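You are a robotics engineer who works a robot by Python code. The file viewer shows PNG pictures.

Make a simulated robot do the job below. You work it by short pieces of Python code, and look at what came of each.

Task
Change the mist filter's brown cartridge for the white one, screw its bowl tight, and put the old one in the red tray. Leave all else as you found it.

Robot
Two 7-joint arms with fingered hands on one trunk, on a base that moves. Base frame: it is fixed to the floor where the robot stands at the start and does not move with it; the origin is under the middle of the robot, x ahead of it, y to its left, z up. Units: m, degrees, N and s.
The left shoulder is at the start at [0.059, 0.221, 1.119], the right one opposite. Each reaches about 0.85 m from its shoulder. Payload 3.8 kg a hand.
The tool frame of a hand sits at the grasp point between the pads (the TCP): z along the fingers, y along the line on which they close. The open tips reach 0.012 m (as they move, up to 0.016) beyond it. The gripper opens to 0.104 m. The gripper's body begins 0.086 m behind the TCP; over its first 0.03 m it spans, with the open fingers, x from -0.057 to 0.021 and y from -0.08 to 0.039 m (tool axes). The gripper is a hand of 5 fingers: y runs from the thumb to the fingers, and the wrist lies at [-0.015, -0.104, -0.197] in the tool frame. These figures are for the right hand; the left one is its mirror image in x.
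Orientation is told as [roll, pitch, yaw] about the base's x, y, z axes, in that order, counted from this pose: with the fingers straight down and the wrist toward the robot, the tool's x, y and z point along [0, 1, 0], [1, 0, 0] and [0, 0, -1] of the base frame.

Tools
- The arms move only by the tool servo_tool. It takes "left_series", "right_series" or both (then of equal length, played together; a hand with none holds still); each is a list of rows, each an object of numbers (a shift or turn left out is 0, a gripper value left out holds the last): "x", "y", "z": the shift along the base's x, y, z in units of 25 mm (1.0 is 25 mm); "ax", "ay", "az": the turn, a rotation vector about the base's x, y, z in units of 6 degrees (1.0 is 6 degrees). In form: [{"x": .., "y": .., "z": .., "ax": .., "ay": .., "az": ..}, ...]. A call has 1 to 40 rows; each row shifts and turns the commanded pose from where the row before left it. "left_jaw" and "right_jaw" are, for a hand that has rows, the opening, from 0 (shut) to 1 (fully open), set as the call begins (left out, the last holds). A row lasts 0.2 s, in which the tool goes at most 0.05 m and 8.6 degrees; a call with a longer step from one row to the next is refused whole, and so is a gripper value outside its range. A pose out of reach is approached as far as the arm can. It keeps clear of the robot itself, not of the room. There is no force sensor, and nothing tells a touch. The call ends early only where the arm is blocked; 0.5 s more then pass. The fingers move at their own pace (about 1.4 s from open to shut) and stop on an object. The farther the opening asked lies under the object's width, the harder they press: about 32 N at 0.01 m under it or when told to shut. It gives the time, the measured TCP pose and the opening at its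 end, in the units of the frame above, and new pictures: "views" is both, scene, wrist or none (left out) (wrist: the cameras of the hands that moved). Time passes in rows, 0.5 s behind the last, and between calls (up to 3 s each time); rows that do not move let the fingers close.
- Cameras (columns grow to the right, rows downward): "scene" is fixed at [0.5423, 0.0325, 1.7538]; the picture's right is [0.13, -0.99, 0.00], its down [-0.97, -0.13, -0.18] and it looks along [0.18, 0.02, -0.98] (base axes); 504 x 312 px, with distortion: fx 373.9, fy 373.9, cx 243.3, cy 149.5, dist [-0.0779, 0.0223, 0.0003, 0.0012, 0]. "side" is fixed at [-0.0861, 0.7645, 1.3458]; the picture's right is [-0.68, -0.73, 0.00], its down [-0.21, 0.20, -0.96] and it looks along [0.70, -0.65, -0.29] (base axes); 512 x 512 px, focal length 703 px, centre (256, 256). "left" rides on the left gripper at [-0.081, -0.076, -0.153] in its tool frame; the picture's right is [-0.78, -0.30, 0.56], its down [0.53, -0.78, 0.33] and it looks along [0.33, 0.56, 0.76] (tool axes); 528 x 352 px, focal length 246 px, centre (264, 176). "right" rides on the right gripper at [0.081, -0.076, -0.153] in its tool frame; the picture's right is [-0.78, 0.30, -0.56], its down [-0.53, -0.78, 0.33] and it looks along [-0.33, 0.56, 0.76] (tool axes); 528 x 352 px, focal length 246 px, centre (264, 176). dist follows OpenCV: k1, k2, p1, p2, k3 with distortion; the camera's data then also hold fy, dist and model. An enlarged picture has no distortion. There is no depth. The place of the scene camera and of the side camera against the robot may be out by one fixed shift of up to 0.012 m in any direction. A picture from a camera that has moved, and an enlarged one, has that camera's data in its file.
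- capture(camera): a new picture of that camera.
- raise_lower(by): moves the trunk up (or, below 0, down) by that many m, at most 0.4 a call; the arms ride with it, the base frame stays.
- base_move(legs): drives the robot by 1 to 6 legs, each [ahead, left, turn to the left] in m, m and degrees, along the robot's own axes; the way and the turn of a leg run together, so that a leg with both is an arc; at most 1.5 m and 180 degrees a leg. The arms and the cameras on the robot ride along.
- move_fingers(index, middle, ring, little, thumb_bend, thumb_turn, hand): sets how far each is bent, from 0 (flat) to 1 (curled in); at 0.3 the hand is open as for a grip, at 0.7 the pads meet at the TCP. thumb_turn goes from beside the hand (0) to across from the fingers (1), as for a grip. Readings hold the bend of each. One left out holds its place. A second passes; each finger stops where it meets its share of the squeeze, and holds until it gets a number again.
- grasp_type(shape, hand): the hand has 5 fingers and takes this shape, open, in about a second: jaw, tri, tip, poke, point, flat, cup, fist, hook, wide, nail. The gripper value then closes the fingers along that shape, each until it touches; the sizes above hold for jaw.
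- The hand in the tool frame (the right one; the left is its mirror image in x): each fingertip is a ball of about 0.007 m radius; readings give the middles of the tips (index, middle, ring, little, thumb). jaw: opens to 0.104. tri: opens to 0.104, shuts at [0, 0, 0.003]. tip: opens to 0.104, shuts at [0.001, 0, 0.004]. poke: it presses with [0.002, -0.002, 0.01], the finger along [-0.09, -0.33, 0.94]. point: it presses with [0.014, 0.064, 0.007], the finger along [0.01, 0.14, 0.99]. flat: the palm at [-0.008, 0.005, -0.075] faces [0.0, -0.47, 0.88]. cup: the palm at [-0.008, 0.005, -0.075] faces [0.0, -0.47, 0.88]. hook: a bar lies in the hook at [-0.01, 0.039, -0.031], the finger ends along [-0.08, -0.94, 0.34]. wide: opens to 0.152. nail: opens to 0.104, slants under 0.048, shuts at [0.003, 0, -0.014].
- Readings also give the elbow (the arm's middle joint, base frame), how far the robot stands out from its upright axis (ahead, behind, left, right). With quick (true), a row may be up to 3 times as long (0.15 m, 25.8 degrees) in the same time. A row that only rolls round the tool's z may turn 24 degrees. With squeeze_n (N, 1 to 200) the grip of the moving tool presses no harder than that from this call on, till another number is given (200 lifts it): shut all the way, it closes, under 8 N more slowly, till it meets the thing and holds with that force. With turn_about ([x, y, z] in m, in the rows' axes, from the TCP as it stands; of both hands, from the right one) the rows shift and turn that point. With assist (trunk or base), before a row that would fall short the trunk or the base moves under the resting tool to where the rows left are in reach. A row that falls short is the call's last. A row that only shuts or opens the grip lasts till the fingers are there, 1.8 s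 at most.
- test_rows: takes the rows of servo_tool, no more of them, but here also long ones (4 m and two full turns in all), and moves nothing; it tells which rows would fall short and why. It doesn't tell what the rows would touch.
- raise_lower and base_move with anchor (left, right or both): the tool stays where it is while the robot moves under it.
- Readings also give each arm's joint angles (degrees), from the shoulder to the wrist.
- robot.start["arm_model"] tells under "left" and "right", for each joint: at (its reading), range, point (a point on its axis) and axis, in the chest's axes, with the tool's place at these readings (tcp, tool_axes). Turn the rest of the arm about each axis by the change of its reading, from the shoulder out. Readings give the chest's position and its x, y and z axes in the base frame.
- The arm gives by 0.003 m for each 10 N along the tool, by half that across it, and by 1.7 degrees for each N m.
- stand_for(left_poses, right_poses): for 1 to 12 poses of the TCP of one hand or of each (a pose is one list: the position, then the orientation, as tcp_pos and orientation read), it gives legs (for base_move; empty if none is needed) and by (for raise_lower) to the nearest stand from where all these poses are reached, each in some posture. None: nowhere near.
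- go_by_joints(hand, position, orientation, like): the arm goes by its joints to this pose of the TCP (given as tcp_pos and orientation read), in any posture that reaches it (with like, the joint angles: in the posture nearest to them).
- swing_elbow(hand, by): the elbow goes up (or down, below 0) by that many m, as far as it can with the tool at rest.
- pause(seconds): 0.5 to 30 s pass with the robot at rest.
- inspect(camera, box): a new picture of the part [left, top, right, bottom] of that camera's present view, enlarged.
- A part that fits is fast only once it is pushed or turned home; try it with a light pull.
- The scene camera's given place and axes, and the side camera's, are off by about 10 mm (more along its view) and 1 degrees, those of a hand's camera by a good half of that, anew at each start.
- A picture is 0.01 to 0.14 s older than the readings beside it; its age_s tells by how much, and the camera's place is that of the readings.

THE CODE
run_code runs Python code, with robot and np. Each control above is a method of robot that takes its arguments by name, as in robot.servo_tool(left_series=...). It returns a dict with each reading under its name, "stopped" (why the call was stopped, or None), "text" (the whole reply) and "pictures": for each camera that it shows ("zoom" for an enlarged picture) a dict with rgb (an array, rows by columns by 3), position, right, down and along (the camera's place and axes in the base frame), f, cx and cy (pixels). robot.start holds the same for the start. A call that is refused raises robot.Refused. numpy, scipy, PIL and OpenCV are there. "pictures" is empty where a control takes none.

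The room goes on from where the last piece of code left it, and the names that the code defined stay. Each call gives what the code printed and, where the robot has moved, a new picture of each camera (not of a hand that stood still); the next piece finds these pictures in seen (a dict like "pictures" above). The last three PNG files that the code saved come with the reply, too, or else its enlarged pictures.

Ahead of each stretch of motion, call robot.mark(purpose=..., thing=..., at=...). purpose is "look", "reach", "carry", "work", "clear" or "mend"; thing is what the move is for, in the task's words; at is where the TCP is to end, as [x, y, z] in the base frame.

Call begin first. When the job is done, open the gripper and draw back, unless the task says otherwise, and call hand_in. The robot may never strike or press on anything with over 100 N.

Request:
begin()

```text
The code runs in /workdir/runs/start0.
time_s: 0.0
left_tcp_pos: [0.4539, 0.2264, 1.0582]
left_orientation: [0.0, 0.0, 0.0]
left_width: 0.1035
left_shape: jaw
left_bend: [0.3, 0.3, 0.3, 0.3, 0.3, 0.97]
left_fingertips: [[-0.0056, 0.0586, 0.0034], [0.0115, 0.0589, 0.0038], [0.0278, 0.0603, -0.0006], [0.0431, 0.0572, -0.0186], [0.0002, -0.0588, 0.0022]]
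left_joint angles: [60.7, 47.7, -17.1, 129.0, 56.6, -115.1, 43.1]
left_elbow: [0.2359, 0.431, 1.0139]
right_tcp_pos: [0.5064, -0.169, 1.1109]
right_orientation: [-0.1, 0.0, -0.1]
right_width: 0.1035
right_shape: jaw
right_bend: [0.3, 0.3, 0.3, 0.3, 0.3, 0.97]
right_fingertips: [[0.0062, 0.058, 0.0032], [-0.0105, 0.0595, 0.004], [-0.0279, 0.0589, -0.0007], [-0.0428, 0.0576, -0.0194], [0.0001, -0.0587, 0.0019]]
right_joint angles: [97.1, 48.6, -53.2, 112.7, -111.8, 103.5, -126.9]
right_elbow: [0.2723, -0.4252, 1.1292]
trunk travel left (down, up): [-0.2, 0.256]
robot x, y, heading: [-0.0011, -0.0004, 0.0]
stands out: [0.584, 0.316, 0.51, 0.502]
chest position: [0.0201, -0.0002, 1.1262]
chest axes: [[0.9851, 0.0, -0.1722], [0.0, 1.0, 0.0], [0.1722, 0.0, 0.9851]]
at 0 s; pictures: scene, right, left, side
```

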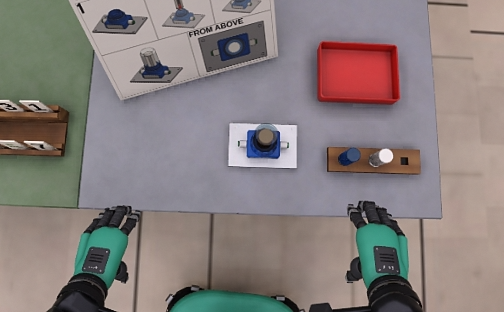

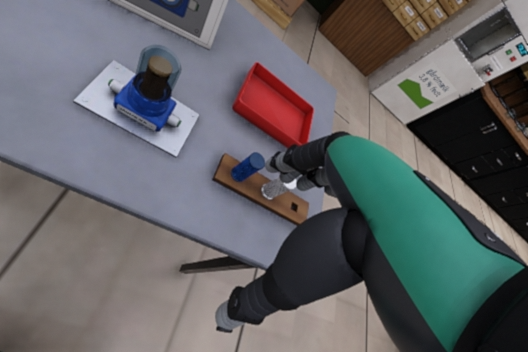

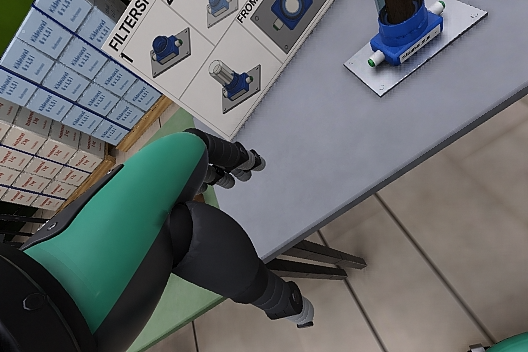

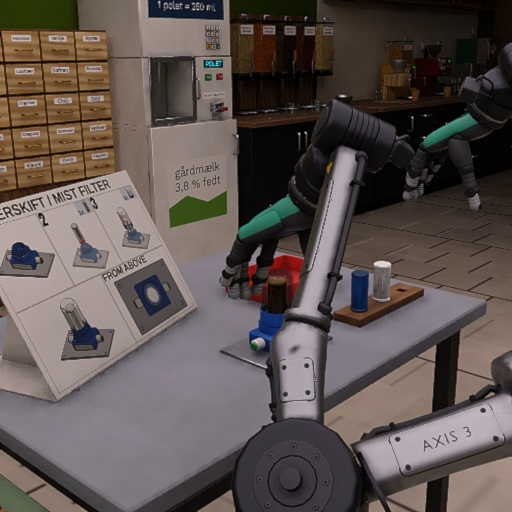

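```python
from PIL import Image
import json
print({k:(v if k not in('pictures','text','arm_model') else '...') for k,v in robot.start.items()})
print(robot.start['arm_model'])
for c,p in robot.start['pictures'].items():
    print(c,{k:v for k,v in p.items() if k!='rgb'})
z1=robot.inspect(camera='side',box=[0,160,210,400])
z2=robot.inspect(camera='scene',box=[215,105,315,180])
z3=robot.inspect(camera='side',box=[210,240,440,380])
```

```text
{'stopped': None, 'text': '...', 'time_s': 0.0, 'left_tcp_pos': [0.4539, 0.2264, 1.0582], 'left_orientation': [0.0, 0.0, 0.0], 'left_width': 0.1035, 'left_shape': 'jaw', 'left_bend': [0.3, 0.3, 0.3, 0.3, 0.3, 0.97], 'left_fingertips': [[-0.0056, 0.0586, 0.0034], [0.0115, 0.0589, 0.0038], [0.0278, 0.0603, -0.0006], [0.0431, 0.0572, -0.0186], [0.0002, -0.0588, 0.0022]], 'left_joint angles': [60.7, 47.7, -17.1, 129.0, 56.6, -115.1, 43.1], 'left_elbow': [0.2359, 0.431, 1.0139], 'right_tcp_pos': [0.5064, -0.169, 1.1109], 'right_orientation': [-0.1, 0.0, -0.1], 'right_width': 0.1035, 'right_shape': 'jaw', 'right_bend': [0.3, 0.3, 0.3, 0.3, 0.3, 0.97], 'right_fingertips': [[0.0062, 0.058, 0.0032], [-0.0105, 0.0595, 0.004], [-0.0279, 0.0589, -0.0007], [-0.0428, 0.0576, -0.0194], [0.0001, -0.0587, 0.0019]], 'right_joint angles': [97.1, 48.6, -53.2, 112.7, -111.8, 103.5, -126.9], 'right_elbow': [0.2723, -0.4252, 1.1292], 'trunk travel left (down, up)': [-0.2, 0.256], 'robot x, y, heading': [-0.0011, -0.0004, 0.0], 'stands out': [0.584, 0.316, 0.51, 0.502], 'chest position': [0.0201, -0.0002, 1.1262], 'chest axes': [[0.9851, 0.0, -0.1722], [0.0, 1.0, 0.0], [0.1722, 0.0, 0.9851]], 'pictures': '...', 'arm_model': '...'}
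{'left': {'at': [60.69, 47.66, -17.12, 128.98, 56.63, -115.11, 43.13], 'range': [[-66.0, 170.0], [-23.0, 147.0], [-147.0, 147.0], [2.0, 144.0], [-164.0, 164.0], [-115.0, 115.0], [-172.0, 172.0]], 'point': [[0.0397, 0.1521, 0.0002], [0.0397, 0.2211, 0.0002], [0.0911, 0.2858, -0.0286], [0.2306, 0.4311, -0.0745], [0.2712, 0.3794, 0.0125], [0.3028, 0.2413, 0.1848], [0.343, 0.2413, 0.1472]], 'axis': [[0.0, -1.0, 0.0], [0.4892, 0.0, 0.8721], [-0.5874, -0.7392, 0.3295], [0.4721, -0.6437, -0.6024], [-0.1415, 0.6191, -0.7725], [-0.4671, -0.7297, -0.4993], [-0.7302, 0.0, 0.6832]], 'slides': [False, False, False, False, False, False, False], 'tcp': [0.4396, 0.2263, 0.0085], 'tool_axes': [[0.0, 1.0, 0.0001], [0.9851, 0.0, 0.1721], [0.1721, 0.0001, -0.9851]]}, 'right': {'at': [97.09, 48.61, -53.15, 112.67, -111.78, 103.52, -126.9], 'range': [[-66.0, 170.0], [-23.0, 147.0], [-147.0, 147.0], [2.0, 144.0], [-164.0, 164.0], [-115.0, 115.0], [-172.0, 172.0]], 'point': [[0.0397, -0.1521, 0.0002], [0.0397, -0.2211, 0.0002], [0.0971, -0.2868, 0.0074], [0.2467, -0.4246, 0.0439], [0.2945, -0.3574, 0.1153], [0.3454, -0.184, 0.246], [0.3856, -0.184, 0.2084]], 'axis': [[0.0, -1.0, 0.0], [0.1236, 0.0, -0.9923], [0.6561, -0.7503, 0.0817], [-0.5454, -0.3965, 0.7385], [0.2284, 0.7774, 0.5861], [-0.5465, 0.6006, -0.5836], [0.7299, 0.0001, -0.6835]], 'slides': [False, False, False, False, False, False, False], 'tcp': [0.4822, -0.169, 0.0696], 'tool_axes': [[0.0001, 1.0, 0.0003], [0.9852, -0.0002, 0.1716], [0.1716, 0.0002, -0.9852]]}}
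scene {'position': array([0.5423, 0.0325, 1.7538]), 'right': array([ 0.1289, -0.9917,  0.    ]), 'down': array([-0.9746, -0.1267, -0.1847]), 'along': array([ 0.1832,  0.0238, -0.9828]), 'f': 373.9, 'cx': 243.3, 'cy': 149.5, 'fy': 373.9, 'dist': array([-0.0779,  0.0223,  0.0003,  0.0012,  0.    ]), 'model': 'radial', 'age_s': 0.036}
right {'position': array([ 0.4314, -0.0871,  1.2623]), 'right': array([ 0.2978, -0.7761,  0.556 ]), 'down': array([-0.7763, -0.5358, -0.3321]), 'along': array([ 0.5556, -0.3327, -0.762 ]), 'f': 245.7, 'cx': 264.0, 'cy': 176.0, 'age_s': 0.042}
left {'position': array([0.3791, 0.1453, 1.2097]), 'right': array([-0.2971, -0.776 , -0.5564]), 'down': array([-0.7761,  0.5356, -0.3326]), 'along': array([ 0.5562,  0.333 , -0.7614]), 'f': 245.7, 'cx': 264.0, 'cy': 176.0, 'age_s': 0.015}
side {'position': array([-0.0861,  0.7645,  1.3458]), 'right': array([-0.678, -0.735,  0.   ]), 'down': array([-0.2126,  0.1961, -0.9573]), 'along': array([ 0.7036, -0.6491, -0.2892]), 'f': 703.4, 'cx': 256.0, 'cy': 256.0, 'age_s': 0.045}
at 0 s; pictures: 002_zoom.png, 003_zoom.png, 004_zoom.png
```

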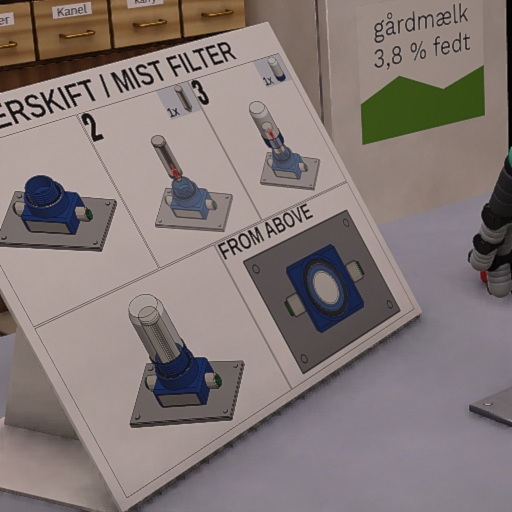

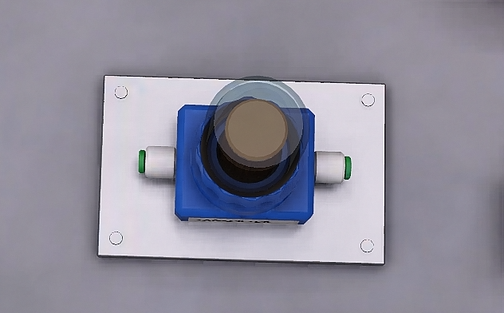

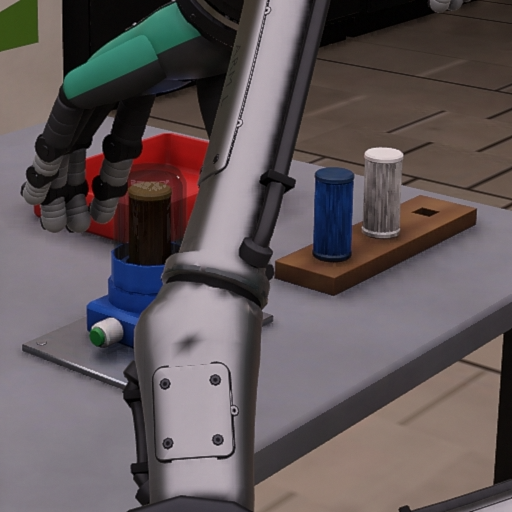

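```python
z1=robot.inspect(camera='side',box=[55,185,145,275])
z2=robot.inspect(camera='right',box=[90,30,210,150])
z3=robot.inspect(camera='left',box=[340,0,500,107])
```

```text
at 0 s; pictures: 005_zoom.png, 006_zoom.png, 007_zoom.png
```

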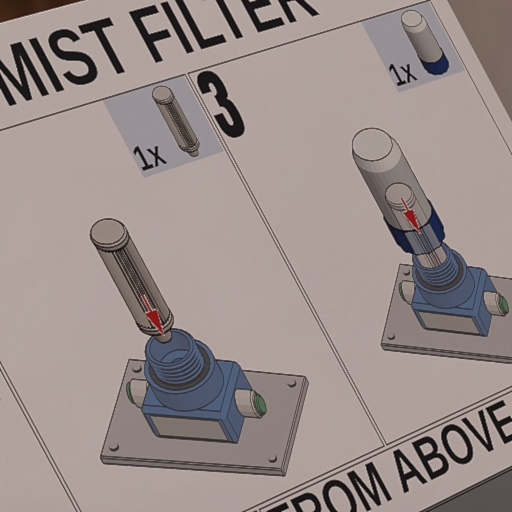

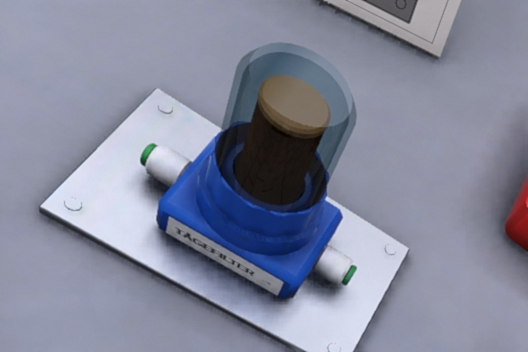

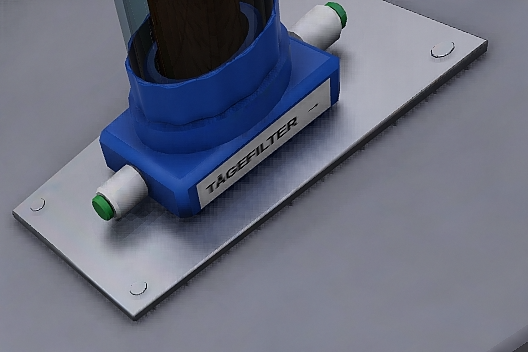

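```python
z4=robot.inspect(camera='scene',box=[320,125,428,192])
z5=robot.inspect(camera='right',box=[205,135,320,235])
z6=robot.inspect(camera='scene',box=[70,0,290,120])
```

```text
at 0 s; pictures: 008_zoom.png, 009_zoom.png, 010_zoom.png
```

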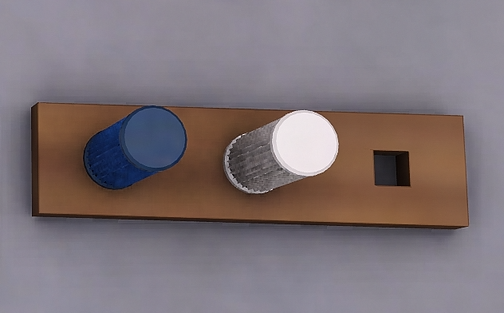

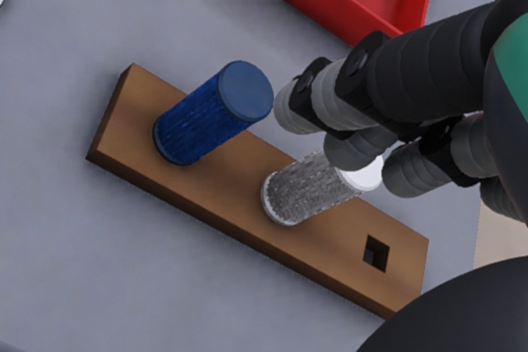

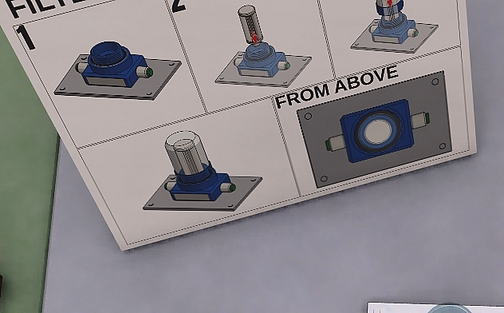

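```python
import cv2
def info(p): return {k:(np.round(v,4).tolist() if isinstance(v,np.ndarray) else v) for k,v in p.items() if k!='rgb'}
for z in (z1,z2,z3,z4,z5,z6): print(info(z['pictures']['zoom']), z['pictures']['zoom']['rgb'].shape)
Z={}
Z['r_f']=z2['pictures']['zoom'];Z['l_f']=z3['pictures']['zoom'];Z['s_rack']=z4['pictures']['zoom'];Z['r_rack']=z5['pictures']['zoom']
Z['s_f']=robot.inspect(camera='scene',box=[221,115,305,172])['pictures']['zoom']
Z['d_f']=robot.inspect(camera='side',box=[215,262,325,372])['pictures']['zoom']
Z['d_rack']=robot.inspect(camera='side',box=[328,245,428,345])['pictures']['zoom']
for k in ('s_f','d_f','d_rack'): print(k,info(Z[k]),Z[k]['rgb'].shape)
```

```text
{'position': [-0.0861, 0.7645, 1.3458], 'right': [-0.678, -0.735, 0.0], 'down': [-0.2126, 0.1961, -0.9573], 'along': [0.7036, -0.6491, -0.2892], 'f': 4001.3, 'cx': 1143.5, 'cy': 403.9, 'age_s': 0.045} (512, 512, 3)
{'position': [0.4314, -0.0871, 1.2623], 'right': [0.2978, -0.7761, 0.556], 'down': [-0.7763, -0.5358, -0.3321], 'along': [0.5556, -0.3327, -0.762], 'f': 720.6, 'cx': 598.4, 'cy': 428.3, 'age_s': 0.042} (352, 528, 3)
{'position': [0.3791, 0.1453, 1.2097], 'right': [-0.2971, -0.776, -0.5564], 'down': [-0.7761, 0.5356, -0.3326], 'along': [0.5562, 0.333, -0.7614], 'f': 808.2, 'cx': -249.2, 'cy': 579.0, 'age_s': 0.015} (352, 528, 3)
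{'position': [0.5423, 0.0325, 1.7538], 'right': [0.1289, -0.9917, 0.0], 'down': [-0.9746, -0.1267, -0.1847], 'along': [0.1832, 0.0238, -0.9828], 'f': 1697.3, 'cx': -349.1, 'cy': 114.7, 'age_s': 0.036} (313, 504, 3)
{'position': [0.4314, -0.0871, 1.2623], 'right': [0.2978, -0.7761, 0.556], 'down': [-0.7763, -0.5358, -0.3321], 'along': [0.5556, -0.3327, -0.762], 'f': 864.7, 'cx': 269.3, 'cy': 144.3, 'age_s': 0.042} (352, 528, 3)
{'position': [0.5423, 0.0325, 1.7538], 'right': [0.1289, -0.9917, 0.0], 'down': [-0.9746, -0.1267, -0.1847], 'along': [0.1832, 0.0238, -0.9828], 'f': 834.2, 'cx': 398.5, 'cy': 360.9, 'age_s': 0.036} (313, 504, 3)
s_f {'position': [0.5423, 0.0325, 1.7538], 'right': [0.1289, -0.9917, 0.0], 'down': [-0.9746, -0.1267, -0.1847], 'along': [0.1832, 0.0238, -0.9828], 'f': 2045.9, 'cx': 143.8, 'cy': 189.2, 'age_s': 0.036} (313, 504, 3)
d_f {'position': [-0.0861, 0.7645, 1.3458], 'right': [-0.678, -0.735, 0.0], 'down': [-0.2126, 0.1961, -0.9573], 'along': [0.7036, -0.6491, -0.2892], 'f': 3273.8, 'cx': 190.8, 'cy': -27.9, 'age_s': 0.045} (512, 512, 3)
d_rack {'position': [-0.0861, 0.7645, 1.3458], 'right': [-0.678, -0.735, 0.0], 'down': [-0.2126, 0.1961, -0.9573], 'along': [0.7036, -0.6491, -0.2892], 'f': 3601.2, 'cx': -368.6, 'cy': 56.3, 'age_s': 0.045} (512, 512, 3)
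at 0 s; pictures: 011_zoom.png, 012_zoom.png, 013_zoom.png
```

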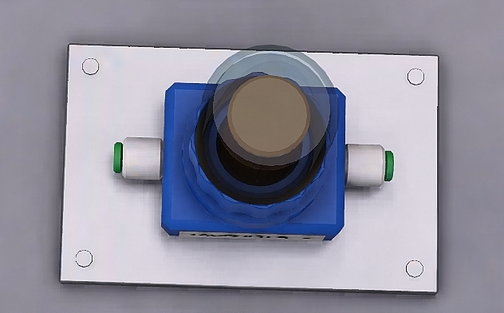

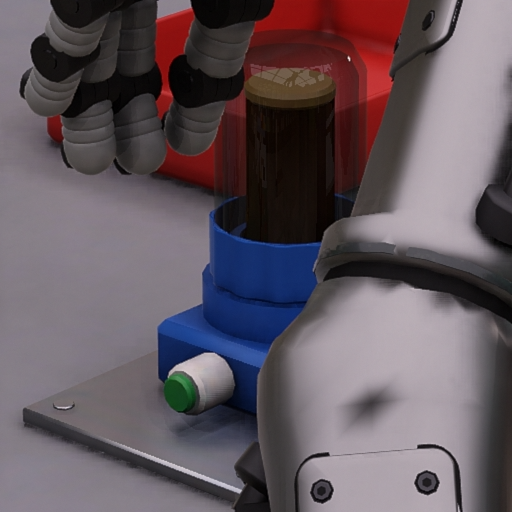

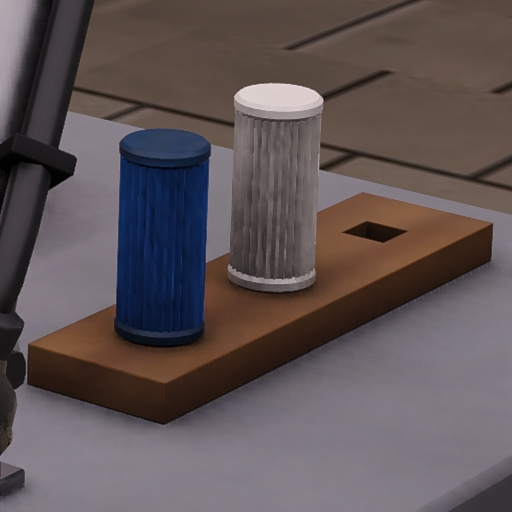

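```python
from scipy.optimize import least_squares
from scipy.spatial.transform import Rotation as Rot
np.set_printoptions(precision=4,suppress=True)
def camR(p): return np.array([p['right'],p['down'],p['along']]).T
camof={'s':'scene','d':'side','r':'right','l':'left'}
obs=[]
def add(k,d):
    for n,uv in d.items(): obs.append((k,n,uv))
add('s_f',dict(pFL=(69.5,44.5),pFR=(438,56),pNL=(60.5,281),pNR=(437,292),bFL=(90,66),bFR=(415,77),bNL=(84,258),bNR=(414,268),brown=(269.5,115)))
add('r_f',dict(pNL=(40,208),pFL=(157,88),pFR=(409,250),bFL=(165,109),bFR=(391,249),bNL=(73,204),bNR=(334,348),brown=(294.5,102)))
add('l_f',dict(pFL=(13,213),pNL=(134,317),pNR=(487,41),bFL=(38,205),bNL=(138,288),bNR=(442,49)))
add('d_f',dict(pFL=(23,409),bFL=(64,404),brown=(290,82)))
add('s_rack',dict(white=(306,142),blue=(154,136),kFL=(39,103),kFR=(463,115),kNR=(468,226),hFL=(374,150),hFR=(408,151),hNR=(410,186),hNL=(375,185)))
add('r_rack',dict(blue=(246,90),kFL=(133,63),hFL=(367,234),hFR=(390,246),hNR=(385,272),hNL=(362,260),kFR=(429,239)))
add('d_rack',dict(white=(279,98),blue=(165,143),kFL=(28,344),kNR=(493,223),kFR=(366,192),hFL=(342,232),hFR=(369,221),hNR=(407,231),hNL=(381,243)))
# camera corrections: position shift & rotation in the camera's own frame
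CORR={c:np.zeros(6) for c in 'sdrl'}
def corr(p,c,C=None):
    C=CORR[c] if C is None else C
    R=camR(p); return np.array(p['position'])+R@C[:3], R@Rot.from_rotvec(C[3:]).as_matrix()
def proj(p,c,X,C=None):
    o,R=corr(p,c,C); q=(np.asarray(X)-o)@R
    return np.stack([p['cx']+p['f']*q[...,0]/q[...,2],p['cy']+p['f']*q[...,1]/q[...,2]],-1)
def ray(p,c,uv):
    o,R=corr(p,c); d=R@np.array([(uv[0]-p['cx'])/p['f'],(uv[1]-p['cy'])/p['f'],1]); return o,d/np.linalg.norm(d)
def atz(p,c,uv,z):
    o,d=ray(p,c,uv); return o+d*(z-o[2])/d[2]
def tri(L):
    A=np.zeros((3,3));b=np.zeros(3)
    for p,c,uv in L:
        o,d=ray(p,c,uv);M=np.eye(3)-np.outer(d,d);A+=M;b+=M@o
    return np.linalg.solve(A,b)
def BA(obs,extra=None,verbose=True):
    names=sorted({n for _,n,_ in obs})
    X0=np.array([tri([(Z[k],k[0],uv) for k,n,uv in obs if n==m]) for m in names])
    sig={'s':(.008,.012),'d':(.008,.012),'r':(.004,.007),'l':(.004,.007)}
    def res(v):
        C={c:v[6*i:6*i+6] for i,c in enumerate('sdrl')};X=dict(zip(names,v[24:].reshape(-1,3)));r=[]
        for k,n,uv in obs: r+=list((proj(Z[k],k[0],X[n],C[k[0]])-uv)/1.2)
        for c in 'sdrl': r+=list(C[c][:3]/sig[c][0])+list(C[c][3:]/sig[c][1])
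        zs=[X[n][2] for n in('pFL','pFR','pNL','pNR')]; r+=list((np.array(zs)-np.mean(zs))/.0003)
        zs=[X[n][2] for n in('kFL','kFR','kNR','hFL','hFR','hNL','hNR')]; r+=list((np.array(zs)-np.mean(zs))/.0003)
        if extra: r+=list(extra(X,C))
        return np.array(r)
    s=least_squares(res,np.r_[np.concatenate([CORR[c] for c in 'sdrl']),X0.ravel()],x_scale=.01,loss='soft_l1')
    X=dict(zip(names,s.x[24:].reshape(-1,3)))
    for i,c in enumerate('sdrl'): CORR[c]=s.x[6*i:6*i+6]
    if verbose:
        print('rms',np.sqrt(np.mean(s.fun[:2*len(obs)]**2))*1.2)
        for c in CORR: print(c,CORR[c])
        for n in names: print(n,X[n])
    return X
X=BA(obs)
```

```text
rms 0.43921491910001326
s [-0.0007  0.016  -0.0023 -0.0108  0.015   0.0193]
d [ 0.0036  0.0006  0.0004  0.0001 -0.0026  0.0084]
r [ 0.0009 -0.0002  0.0024 -0.0022  0.0011 -0.0023]
l [-0.0028  0.0001  0.0003  0.0003 -0.0095  0.0002]
bFL [0.7375 0.0677 0.8585]
bFR [ 0.7486 -0.0776  0.8599]
bNL [0.6509 0.0611 0.8595]
bNR [ 0.6625 -0.0844  0.859 ]
blue [ 0.6857 -0.2073  0.9406]
brown [ 0.6993 -0.0083  0.9715]
hFL [ 0.7061 -0.3453  0.8674]
hFR [ 0.7073 -0.3638  0.8673]
hNL [ 0.6878 -0.3464  0.8674]
hNR [ 0.6893 -0.365   0.8674]
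kFL [ 0.7121 -0.1664  0.8673]
kFR [ 0.7298 -0.3924  0.8673]
kNR [ 0.6711 -0.3963  0.8674]
pFL [0.747  0.0787 0.8569]
pFR [ 0.7599 -0.0874  0.8569]
pNL [0.64   0.0702 0.8569]
pNR [ 0.6534 -0.0957  0.857 ]
white [ 0.6917 -0.2814  0.94  ]
at 0 s; pictures: none, as the robot has not moved
```

```python
def circ(c,r,z,n=72):
    a=np.linspace(0,2*np.pi,n+1); return np.c_[c[0]+r*np.cos(a),c[1]+r*np.sin(a),np.full(n+1,z)]
def overlay(p,c,curves,scale=2,pts=()):
    im=cv2.resize(np.ascontiguousarray(p['rgb']),None,fx=scale,fy=scale,interpolation=cv2.INTER_CUBIC)
    cols=[(255,255,0),(0,255,0),(255,0,255),(0,255,255),(255,128,0),(255,255,255)]
    for i,cu in enumerate(curves):
        uv=(proj(p,c,cu)+0.0)*scale
        cv2.polylines(im,[np.round(uv*16).astype(np.int32)],False,cols[i%6],1,cv2.LINE_AA,4)
    for q in pts:
        uv=proj(p,c,q)*scale; cv2.drawMarker(im,tuple(int(round(x)) for x in uv),(255,0,0),cv2.MARKER_CROSS,10,1)
    return im
F=np.array([0.6996,-0.0083])
cur=[circ(F,.0165,.970),circ(F,.027,.980),circ(F,.029,.924),circ(F,.029,.903),circ(F,.031,.890),circ(F,.022,.986)]
for k in ('d_f','r_f','s_f'): Image.fromarray(overlay(Z[k],k[0],cur)).save(f'ov_{k}.png')
sp=robot.start['pictures']['scene']
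def und(p,uv):
    K=np.array([[p['f'],0,p['cx']],[0,p['f'],p['cy']],[0,0,1]]); q=cv2.undistortPoints(np.array([[uv]],float),K,np.array(p['dist']),P=K); return q[0,0]
for n,uv,z in [('trayFL',(319,42),.89),('trayFR',(397,45),.89),('trayNL',(318,100),.89),('trayNR',(399,103),.89),('edgeL',(80,207),.852),('edgeR',(441,218),.852),('boardL',(122,99),.855),('boardR',(277,56),.855)]:
    print(n,atz(sp,'s',und(sp,uv),z))
```

```text
trayFL [ 0.9712 -0.1209  0.89  ]
trayFR [ 0.9881 -0.319   0.89  ]
trayNL [ 0.8196 -0.1285  0.89  ]
trayNR [ 0.8354 -0.3276  0.89  ]
edgeL [0.5028 0.4147 0.852 ]
edgeR [ 0.5701 -0.4586  0.852 ]
boardL [0.7802 0.3555 0.855 ]
boardR [ 0.9373 -0.0217  0.855 ]
at 0 s; pictures: ov_d_f.png, ov_r_f.png, ov_s_f.png
```

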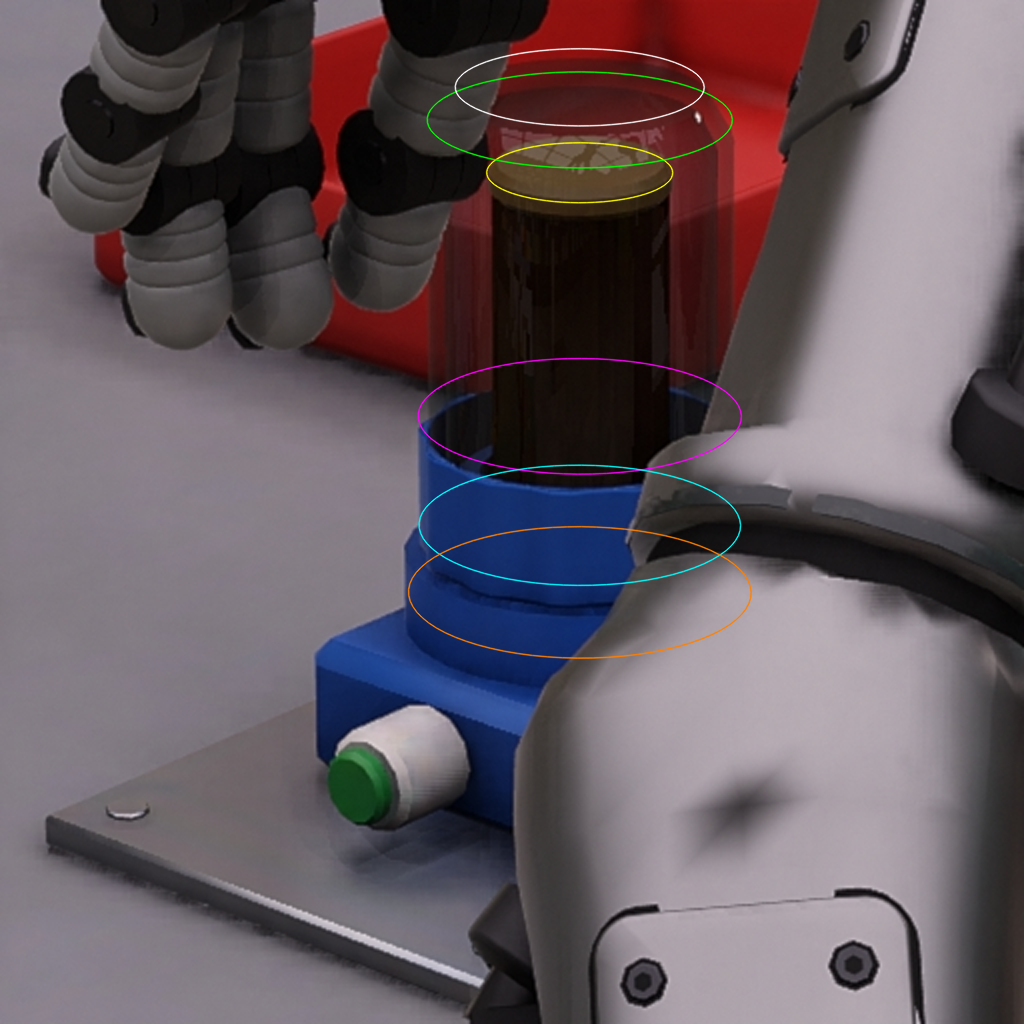

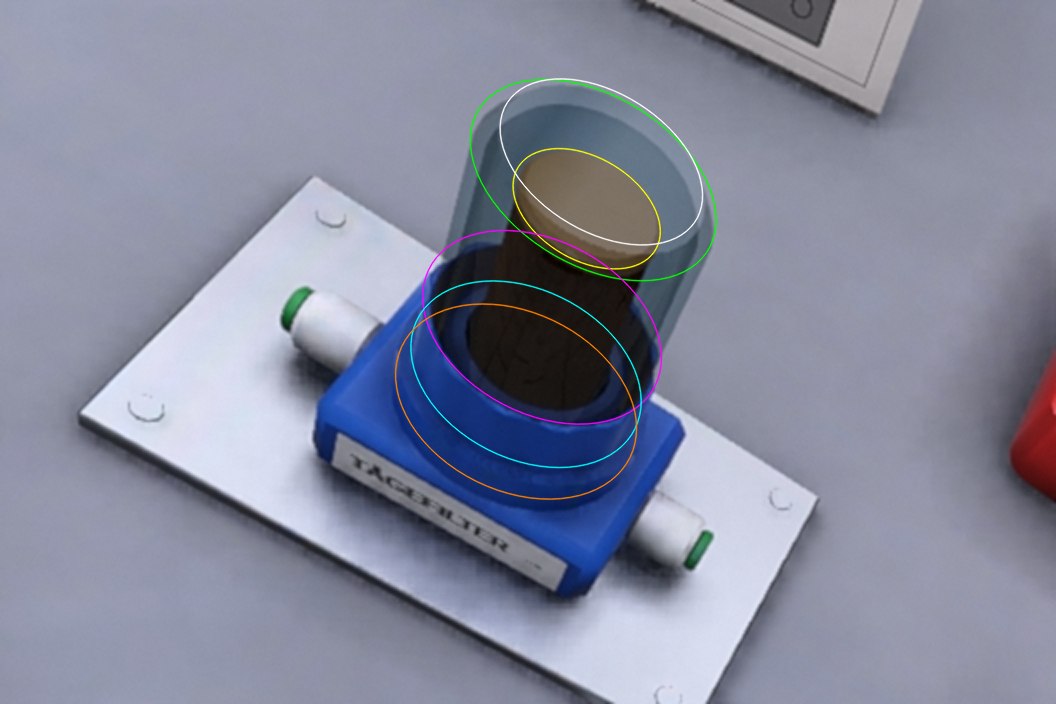

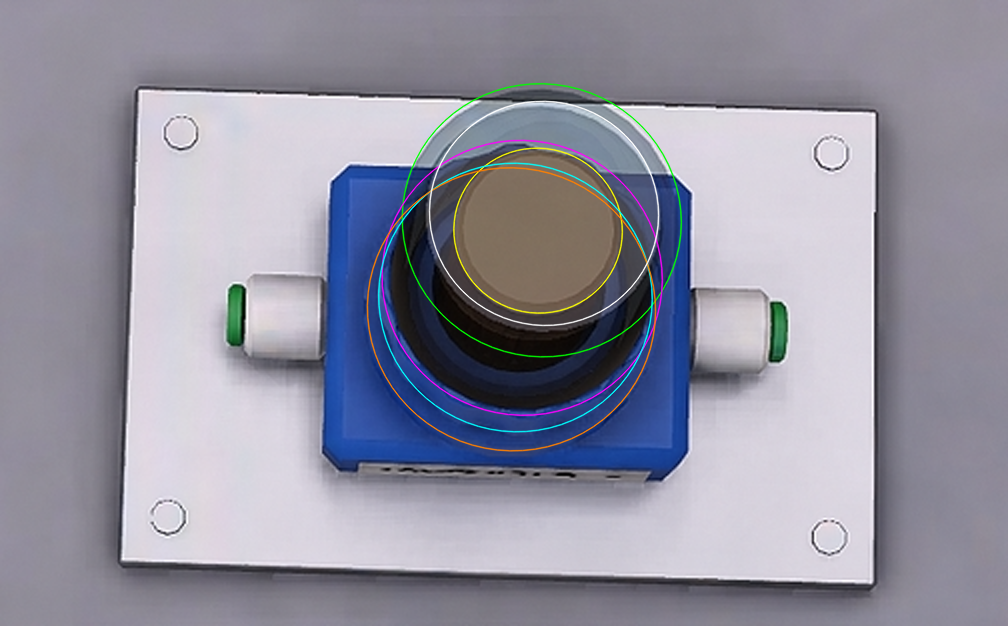

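```python
AM=robot.start['arm_model']
R0=np.array([[0,1,0],[1,0,0],[0,0,-1.]]).T
def Rof(rpy): return Rot.from_euler('xyz',rpy,degrees=True).as_matrix()@R0
def rpyof(R): return Rot.from_matrix(R@R0.T).as_euler('xyz',degrees=True)
def fk(h,q,jac=False):
    m=AM[h];R=np.eye(3);t=np.zeros(3);P=[];A=[]
    for i in range(7):
        a=np.array(m['axis'][i]);a/=np.linalg.norm(a);p=np.array(m['point'][i])
        P.append(R@p+t);A.append(R@a)
        Ri=Rot.from_rotvec(a*np.radians(q[i]-m['at'][i])).as_matrix()
        t=R@(p-Ri@p)+t;R=R@Ri
    x=R@np.array(m['tcp'])+t;Rt=R@np.array(m['tool_axes']).T
    if jac:
        J=np.array([np.r_[np.cross(A[i],x-P[i]),A[i]] for i in range(7)]).T
        return x,Rt,J,np.array(P)
    return x,Rt
CH0=np.array(robot.start['chest position']);CR0=np.array(robot.start['chest axes']).T
def ik(h,x,R,q0,ch,cr=CR0,it=60):
    xc=cr.T@(x-ch);Rc=cr.T@R;q=np.array(q0,float);rg=np.array(AM[h]['range']);lo=rg[:,0]+1;hi=rg[:,1]-1
    for k in range(it):
        p,Rt,J,P=fk(h,q,True);e=np.r_[xc-p,.25*Rot.from_matrix(Rc@Rt.T).as_rotvec()];J[3:]*=.25
        if np.linalg.norm(e)<2e-4: break
        free=np.ones(7,bool)
        for _ in range(3):
            Jf=J*free;dq=np.degrees(Jf.T@np.linalg.solve(Jf@Jf.T+2e-5*np.eye(6),e))
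            bad=((q>=hi)&(dq>0))|((q<=lo)&(dq<0))
            if not bad.any():break
            free&=~bad
        dq*=min(1,8/max(abs(dq).max(),1e-9));q=np.clip(q+dq,lo,hi)
    return q,np.linalg.norm(e),ch+cr@P[3]
def sweep(h,x,ch,q0,step):
    q,e,el=ik(h,x,Rof([0,0,0]),q0,ch,it=200);out=[]
    if e>1e-3: return None,q
    y=0
    while abs(y)<260:
        q2,e,el=ik(h,x,Rof([0,0,y+step]),q,ch)
        if e>1e-3 or abs(q2-q).max()>25: break
        q=q2;y+=step
    return y,q
G=np.array([.6996,-.0083,.955])
for h in('left','right'):
  for dx in(.1,.16,.22):
    for dz in(-.05,0,.08,.15):
        ch=CH0+[dx,0,dz]
        a,qa=sweep(h,G,ch,AM[h]['at'],-10);b,qb=sweep(h,G,ch,AM[h]['at'],10)
        print(h,dx,dz,a,b,np.round(qa),np.round(qb))
```

```text
left 0.1 -0.05 -110 80 [  95.   -1.  -43.   33.   84. -103.  -75.] [ 113.  -15. -102.   34.   78. -114.  121.]
left 0.1 0 -110 80 [ 89.   1. -46.  37.  84. -99. -76.] [ 105.  -13.  -94.   38.   67. -114.  124.]
left 0.1 0.08 -110 80 [ 83.   2. -51.  36.  85. -92. -81.] [  88.  -14.  -75.   37.   38. -114.  122.]
left 0.1 0.15 -110 80 [ 80.  -1. -54.  27.  87. -86. -90.] [  75.  -22.  -47.   28.    1. -108.  115.]
left 0.16 -0.05 -150 110 [ 105.   -2.  -80.   30.  120. -114. -107.] [ 128.  -22. -141.   37.  136. -114.  148.]
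left 0.16 0 -150 110 [  95.   -2.  -65.   35.  102. -114. -106.] [ 118.  -17. -126.   40.  119. -114.  155.]
left 0.16 0.08 -160 120 [  91.  -10.  -64.   19.   90. -114. -126.] [ 104.  -20. -121.   28.  110. -114.  162.]
left 0.16 0.15 -150 60 [  83.   -7.  -65.   22.   91. -104. -120.] [  45.  -17.  -36.   74.  -32. -114.   86.]
left 0.22 -0.05 -210 130 [ 132.  -14. -139.   49.  159. -114. -168.] [ 138.  -19. -145.   54.  157. -110.  171.]
left 0.22 0 -220 120 [ 121.   -8. -121.   54.  135. -114. -167.] [ 132.  -15. -135.   61.  141. -105.  171.]
left 0.22 0.08 -230 100 [ 105.   -6. -108.   56.  111. -114. -170.] [ 105.   -2. -105.   70.   94. -114.  170.]
left 0.22 0.15 -230 30 [  92.   -7. -101.   51.   96. -114. -171.] [  50.    9.  -61.  102.    2. -113.   85.]
right 0.1 -0.05 -90 40 [ 115.  -20. -117.   23.  -85.  114.  -57.] [  90.   26.  -63.   86. -111.   76. -165.]
right 0.1 0 -90 40 [ 108.  -16. -103.   30. -101.  114.  -51.] [  87.   28.  -67.   87. -113.   70. -164.]
right 0.1 0.08 -90 40 [  92.  -16.  -80.   28. -132.  114.  -52.] [  81.   29.  -73.   87. -117.   61. -163.]
right 0.1 0.15 -80 40 [  79.  -13.  -69.   36. -154.  109.  -59.] [  78.   28.  -78.   83. -120.   53. -163.]
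right 0.16 -0.05 -110 50 [ 128.  -17. -134.   43.  -51.  114.  -29.] [  88.   32.  -62.   99. -105.   76. -168.]
right 0.16 0 -120 50 [ 120.  -18. -135.   37.  -49.  114.  -20.] [  85.   34.  -67.  100. -108.   70. -168.]
right 0.16 0.08 -130 50 [ 105.  -19. -129.   26.  -58.  114.  -12.] [  81.   36.  -75.  100. -112.   60. -167.]
right 0.16 0.15 -120 50 [ 90. -16. -99.  27. -99. 114. -17.] [  78.   36.  -82.   97. -116.   51. -167.]
right 0.22 -0.05 -260 60 [ 150.   15. -146.   92.    6.   53.   95.] [  92.   40.  -68.  110.  -95.   72. -171.]
right 0.22 0 -260 60 [ 134.   27. -129.   94.  -22.   49.  110.] [  90.   42.  -73.  111.  -99.   65. -171.]
right 0.22 0.08 -260 60 [ 107.   34. -107.   93.  -54.   52.  124.] [  86.   43.  -82.  111. -106.   55. -171.]
right 0.22 0.15 -260 60 [ 83.  34. -86.  90. -75.  59. 126.] [  82.   42.  -89.  108. -112.   47. -171.]
at 0 s; pictures: none, as the robot has not moved
```

```python
from scipy.spatial.transform import Slerp
def track(h,ch,q,poses,n=8,show=True):
    x,R=fk(h,q);x=ch+CR0@x;R=CR0@R
    for (p,rpy) in poses:
        R1=Rof(rpy);sl=Slerp([0,1],Rot.from_matrix([R,R1]));em=0
        for s in np.linspace(0,1,n+1)[1:]:
            q,e,el=ik(h,x+(np.array(p)-x)*s,sl(s).as_matrix(),q,ch);em=max(em,e)
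        x=np.array(p);R=R1
        if show: print(h,np.round(p,3),rpy,'err %.4f'%em,np.round(q),'elbow',np.round(el,2))
    return q
for d in ([.18,0,0],[.19,-.04,0]):
    ch=CH0+d;print(d)
    track('left',ch,AM['left']['at'],[(G+[0,0,.08],[0,0,-120])]+[(G,[0,0,y]) for y in(-150,-120,-90,-45,0,30,60,90,60,0,-60,-120)])
    for ya,yb in((0,20),(20,40)):
        track('right',ch,AM['right']['at'],[([.69,-.2,1.05],[30,0,ya]),(G,[40,0,ya]),(G+[0,0,.07],[40,0,ya]),([.89,-.22,.96],[-30,0,yb]),([.89,-.22,.88],[-40,0,yb]),([.89,-.22,.98],[-30,0,yb]),([.692,-.281,.99],[0,0,ya]),([.692,-.281,.92],[0,0,ya]),([.692,-.281,1.02],[0,0,ya]),(G+[0,0,.06],[0,0,ya]),(G,[0,0,ya])])
```

```text
99. -98. -67.] elbow [0.52 0.27 1.05]
left [ 0.7   -0.008  0.955] [0, 0, -90] err 0.0000 [ 79.  25. -56.  87.  90. -82. -35.] elbow [0.5  0.32 1.04]
left [ 0.7   -0.008  0.955] [0, 0, -45] err 0.0000 [ 79.  31. -60. 105.  63. -77.  21.] elbow [0.49 0.35 1.04]
left [ 0.7   -0.008  0.955] [0, 0, 0] err 0.0000 [  81.   22.  -66.  107.   41. -100.   69.] elbow [0.51 0.31 1.04]
left [ 0.7   -0.008  0.955] [0, 0, 30] err 0.0000 [  90.   14.  -75.   98.   45. -114.   99.] elbow [0.53 0.26 1.08]
left [ 0.7   -0.008  0.955] [0, 0, 60] err 0.0000 [ 108.    6.  -94.   83.   72. -114.  131.] elbow [0.53 0.22 1.16]
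left [ 0.7   -0.008  0.955] [0, 0, 90] err 0.0000 [ 116.   -5. -108.   64.   97. -114.  152.] elbow [0.52 0.17 1.19]
left [ 0.7   -0.008  0.955] [0, 0, 60] err 0.0000 [ 121.    3. -108.   83.   87. -103.  133.] elbow [0.52 0.21 1.22]
left [ 0.7   -0.008  0.955] [0, 0, 0] err 0.0000 [ 124.   24. -109.  107.   70.  -71.   89.] elbow [0.5  0.31 1.22]
left [ 0.7   -0.008  0.955] [0, 0, -60] err 0.0001 [ 114.   36. -102.  101.   98.  -48.    4.] elbow [0.49 0.37 1.18]
left [ 0.7   -0.008  0.955] [0, 0, -120] err 0.0001 [102.  21. -88.  68. 126. -82. -74.] elbow [0.52 0.3  1.13]
right [ 0.69 -0.2   1.05] [30, 0, 0] err 0.0000 [  71.   73.  -41.  118.  -95.   67. -127.] elbow [ 0.34 -0.49  1.09]
right [ 0.7   -0.008  0.955] [40, 0, 0] err 0.0000 [  65.   46.  -56.  120. -128.   59. -100.] elbow [ 0.43 -0.42  1.01]
right [ 0.7   -0.008  1.025] [40, 0, 0] err 0.0001 [  73.   45.  -52.  119. -121.   67. -100.] elbow [ 0.45 -0.41  1.03]
right [ 0.89 -0.22  0.96] [-30, 0, 20] err 0.0002 [  92.   34.  -75.   76. -137.   72. -167.] elbow [ 0.5  -0.36  1.09]
right [ 0.89 -0.22  0.88] [-40, 0, 20] err 0.0000 [  86.   32.  -82.   76. -151.   68. -159.] elbow [ 0.5  -0.35  1.06]
right [ 0.89 -0.22  0.98] [-30, 0, 20] err 0.0000 [  94.   34.  -74.   76. -136.   73. -168.] elbow [ 0.5  -0.36  1.1 ]
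right [ 0.692 -0.281  0.99 ] [0, 0, 0] err 0.0000 [  83.   75.  -59.  120. -112.   77. -136.] elbow [ 0.34 -0.5   1.1 ]
right [ 0.692 -0.281  0.92 ] [0, 0, 0] err 0.0001 [  75.   77.  -64.  121. -120.   68. -132.] elbow [ 0.33 -0.5   1.09]
right [ 0.692 -0.281  1.02 ] [0, 0, 0] err 0.0000 [  86.   73.  -57.  118. -110.   82. -137.] elbow [ 0.35 -0.49  1.11]
right [ 0.7   -0.008  1.015] [0, 0, 0] err 0.0000 [  95.   26.  -69.  107. -126.  100. -109.] elbow [ 0.51 -0.32  1.1 ]
right [ 0.7   -0.008  0.955] [0, 0, 0] err 0.0001 [  89.   28.  -74.  109. -132.   95. -107.] elbow [ 0.51 -0.33  1.08]
right [ 0.69 -0.2   1.05] [30, 0, 20] err 0.0000 [  71.   66.  -39.  107.  -80.   72. -155.] elbow [ 0.37 -0.48  1.07]
right [ 0.7   -0.008  0.955] [40, 0, 20] err 0.0000 [  66.   44.  -53.  108. -102.   56. -135.] elbow [ 0.44 -0.41  1.01]
right [ 0.7   -0.008  1.025] [40, 0, 20] err 0.0001 [  73.   43.  -50.  108.  -98.   63. -131.] elbow [ 0.45 -0.4   1.03]
right [ 0.89 -0.22  0.96] [-30, 0, 40] err 0.0167 [ 132.   32. -138.   81.  -96.   30. -171.] elbow [ 0.47 -0.34  1.26]
right [ 0.89 -0.22  0.88] [-40, 0, 40] err 0.0007 [ 126.   27. -144.   83. -130.   28. -140.] elbow [ 0.49 -0.34  1.21]
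right [ 0.89 -0.22  0.98] [-30, 0, 40] err 0.0243 [ 135.   33. -138.   81.  -95.   32. -171.] elbow [ 0.46 -0.35  1.27]
right [ 0.692 -0.281  0.99 ] [0, 0, 20] err 0.0188 [ 159.   73. -144.  115.  -86.   52. -161.] elbow [ 0.31 -0.49  1.2 ]
right [ 0.692 -0.281  0.92 ] [0, 0, 20] err 0.0002 [ 150.   73. -146.  117.  -96.   43. -157.] elbow [ 0.32 -0.5   1.18]
right [ 0.692 -0.281  1.02 ] [0, 0, 20] err 0.0000 [ 159.   72. -139.  114.  -83.   56. -162.] elbow [ 0.31 -0.49  1.2 ]
right [ 0.7   -0.008  1.015] [0, 0, 20] err 0.0000 [ 147.   25. -126.  108.  -86.   46. -119.] elbow [ 0.44 -0.32  1.31]
right [ 0.7   -0.008  0.955] [0, 0, 20] err 0.0001 [ 143.   23. -131.  110.  -96.   40. -109.] elbow [ 0.46 -0.31  1.29]
[0.19, -0.04, 0]
left [ 0.7   -0.008  1.035] [0, 0, -120] err 0.0000 [  82.   12.  -37.   71.   91. -114.  -61.] elbow [0.53 0.22 1.05]
left [ 0.7   -0.008  0.955] [0, 0, -150] err 0.0000 [  89.   12.  -62.   59.  105. -114.  -96.] elbow [0.54 0.22 1.08]
left [ 0.7   -0.008  0.955] [0, 0, -120] err 0.0000 [ 83.  23. -58.  75. 104. -97. -67.] elbow [0.52 0.27 1.05]
left [ 0.7   -0.008  0.955] [0, 0, -90] err 0.0000 [ 79.  33. -57.  92.  95. -81. -37.] elbow [0.5  0.32 1.04]
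left [ 0.7   -0.008  0.955] [0, 0, -45] err 0.0000 [ 79.  40. -61. 111.  67. -74.  20.] elbow [0.48 0.35 1.05]
left [ 0.7   -0.008  0.955] [0, 0, 0] err 0.0000 [ 83.  31. -67. 114.  45. -98.  70.] elbow [0.51 0.31 1.05]
left [ 0.7   -0.008  0.955] [0, 0, 30] err 0.0000 [  90.   22.  -75.  106.   46. -114.   99.] elbow [0.53 0.26 1.08]
left [ 0.7   -0.008  0.955] [0, 0, 60] err 0.0000 [ 109.   14.  -95.   92.   73. -114.  133.] elbow [0.54 0.22 1.16]
left [ 0.7   -0.008  0.955] [0, 0, 90] err 0.0002 [ 117.    4. -107.   76.   96. -114.  155.] elbow [0.53 0.18 1.2 ]
left [ 0.7   -0.008  0.955] [0, 0, 60] err 0.0000 [ 121.   12. -108.   92.   85. -103.  135.] elbow [0.52 0.21 1.22]
left [ 0.7   -0.008  0.955] [0, 0, 0] err 0.0000 [ 124.   32. -109.  114.   68.  -72.   87.] elbow [0.49 0.31 1.22]
left [ 0.7   -0.008  0.955] [0, 0, -60] err 0.0001 [ 115.   43. -103.  106.  100.  -48.    1.] elbow [0.47 0.36 1.17]
left [ 0.7   -0.008  0.955] [0, 0, -120] err 0.0001 [103.  28. -89.  75. 128. -82. -75.] elbow [0.52 0.29 1.14]
right [ 0.69 -0.2   1.05] [30, 0, 0] err 0.0000 [  72.   68.  -42.  122. -100.   69. -119.] elbow [ 0.37 -0.52  1.08]
right [ 0.7   -0.008  0.955] [40, 0, 0] err 0.0000 [  66.   40.  -58.  119. -134.   63.  -95.] elbow [ 0.46 -0.43  1.  ]
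right [ 0.7   -0.008  1.025] [40, 0, 0] err 0.0001 [  74.   38.  -54.  119. -126.   70.  -95.] elbow [ 0.48 -0.42  1.03]
right [ 0.89 -0.22  0.96] [-30, 0, 20] err 0.0002 [  93.   31.  -77.   78. -138.   74. -162.] elbow [ 0.51 -0.39  1.1 ]
right [ 0.89 -0.22  0.88] [-40, 0, 20] err 0.0000 [  88.   28.  -85.   77. -151.   72. -155.] elbow [ 0.51 -0.37  1.07]
right [ 0.89 -0.22  0.98] [-30, 0, 20] err 0.0000 [  95.   31.  -76.   77. -136.   76. -163.] elbow [ 0.51 -0.39  1.1 ]
right [ 0.692 -0.281  0.99 ] [0, 0, 0] err 0.0000 [  84.   70.  -61.  124. -115.   81. -129.] elbow [ 0.37 -0.53  1.1 ]
right [ 0.692 -0.281  0.92 ] [0, 0, 0] err 0.0001 [  77.   72.  -66.  125. -124.   73. -126.] elbow [ 0.36 -0.53  1.09]
right [ 0.692 -0.281  1.02 ] [0, 0, 0] err 0.0000 [  87.   69.  -59.  122. -112.   85. -131.] elbow [ 0.38 -0.52  1.11]
right [ 0.7   -0.008  1.015] [0, 0, 0] err 0.0000 [  96.   19.  -71.  104. -127.  101. -105.] elbow [ 0.53 -0.33  1.11]
right [ 0.7   -0.008  0.955] [0, 0, 0] err 0.0001 [  91.   21.  -76.  106. -132.   96. -103.] elbow [ 0.53 -0.34  1.08]
right [ 0.69 -0.2   1.05] [30, 0, 20] err 0.0000 [  71.   63.  -40.  111.  -85.   71. -148.] elbow [ 0.39 -0.51  1.07]
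right [ 0.7   -0.008  0.955] [40, 0, 20] err 0.0000 [  67.   39.  -55.  109. -109.   56. -128.] elbow [ 0.46 -0.43  1.  ]
right [ 0.7   -0.008  1.025] [40, 0, 20] err 0.0001 [  74.   37.  -52.  108. -104.   64. -125.] elbow [ 0.48 -0.42  1.03]
right [ 0.89 -0.22  0.96] [-30, 0, 40] err 0.0001 [ 120.   36. -117.   82. -107.   43. -171.] elbow [ 0.49 -0.41  1.2 ]
right [ 0.89 -0.22  0.88] [-40, 0, 40] err 0.0000 [ 113.   33. -123.   85. -135.   42. -150.] elbow [ 0.5  -0.4   1.16]
right [ 0.89 -0.22  0.98] [-30, 0, 40] err 0.0001 [ 130.   31. -129.   82.  -97.   38. -171.] elbow [ 0.48 -0.39  1.24]
right [ 0.692 -0.281  0.99 ] [0, 0, 20] err 0.0000 [ 151.   71. -135.  120.  -91.   53. -152.] elbow [ 0.34 -0.53  1.2 ]
right [ 0.692 -0.281  0.92 ] [0, 0, 20] err 0.0002 [ 144.   71. -139.  121. -102.   45. -146.] elbow [ 0.35 -0.53  1.18]
right [ 0.692 -0.281  1.02 ] [0, 0, 20] err 0.0000 [ 154.   70. -133.  118.  -87.   57. -154.] elbow [ 0.34 -0.53  1.2 ]
right [ 0.7   -0.008  1.015] [0, 0, 20] err 0.0000 [ 143.   21. -120.  106.  -89.   50. -114.] elbow [ 0.47 -0.34  1.3 ]
right [ 0.7   -0.008  0.955] [0, 0, 20] err 0.0001 [ 139.   19. -124.  108.  -98.   46. -105.] elbow [ 0.48 -0.33  1.28]
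at 0 s; pictures: none, as the robot has not moved
```

```python
def show(r,hands=('left','right')):
    print('t',r['time_s'],'stopped',r['stopped'],'base',r.get('robot x, y, heading'),'chest',r.get('chest position'))
    for h in hands: print(h,r[h+'_tcp_pos'],r[h+'_orientation'],'w',r[h+'_width'],'q',r[h+'_joint angles'],'el',r[h+'_elbow'],'bend',r[h+'_bend'])
robot.mark(purpose='reach',thing="mist filter's bowl",at=[0.644,0.196,1.058])
r=robot.base_move(legs=[[0.19,-0.03,0]])
print(r['text'])
for c,p in r['pictures'].items(): print(c,info(p))
```

```text
time_s: 2.3
left_tcp_pos: [0.6448, 0.1953, 1.0582]
left_orientation: [0.0, 0.0, 0.0]
left_width: 0.1035
left_shape: jaw
left_bend: [0.3, 0.3, 0.3, 0.3, 0.3, 0.97]
left_fingertips: [[-0.0056, 0.0586, 0.0034], [0.0115, 0.0589, 0.0038], [0.0278, 0.0603, -0.0006], [0.0431, 0.0572, -0.0186], [0.0002, -0.0588, 0.0022]]
left_joint angles: [60.7, 47.6, -17.1, 128.9, 56.6, -115.1, 43.1]
left_elbow: [0.4253, 0.4041, 1.0138]
right_tcp_pos: [0.6971, -0.1991, 1.1116]
right_orientation: [-0.1, 0.0, -0.1]
right_width: 0.1035
right_shape: jaw
right_bend: [0.3, 0.3, 0.3, 0.3, 0.3, 0.97]
right_fingertips: [[0.0062, 0.058, 0.0032], [-0.0105, 0.0595, 0.004], [-0.0279, 0.0589, -0.0007], [-0.0428, 0.0576, -0.0194], [0.0001, -0.0587, 0.0019]]
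right_joint angles: [97.1, 48.6, -53.2, 112.6, -111.8, 103.5, -126.9]
right_elbow: [0.4599, -0.451, 1.1266]
trunk travel left (down, up): [-0.2, 0.256]
robot x, y, heading: [0.1898, -0.0313, -0.2]
stands out: [0.583, 0.356, 0.51, 0.502]
chest position: [0.209, -0.0297, 1.1255]
chest axes: [[0.9852, 0.0, -0.1714], [0.0, 1.0, -0.0001], [0.1714, 0.0001, 0.9852]]
scene {'position': [0.5423, 0.0325, 1.7538], 'right': [0.1289, -0.9917, 0.0], 'down': [-0.9746, -0.1267, -0.1847], 'along': [0.1832, 0.0238, -0.9828], 'f': 373.9, 'cx': 243.3, 'cy': 149.5, 'fy': 373.9, 'dist': [-0.0779, 0.0223, 0.0003, 0.0012, 0.0], 'model': 'radial', 'age_s': 0.041}
at 2 s; pictures: scene, right, left, side
```

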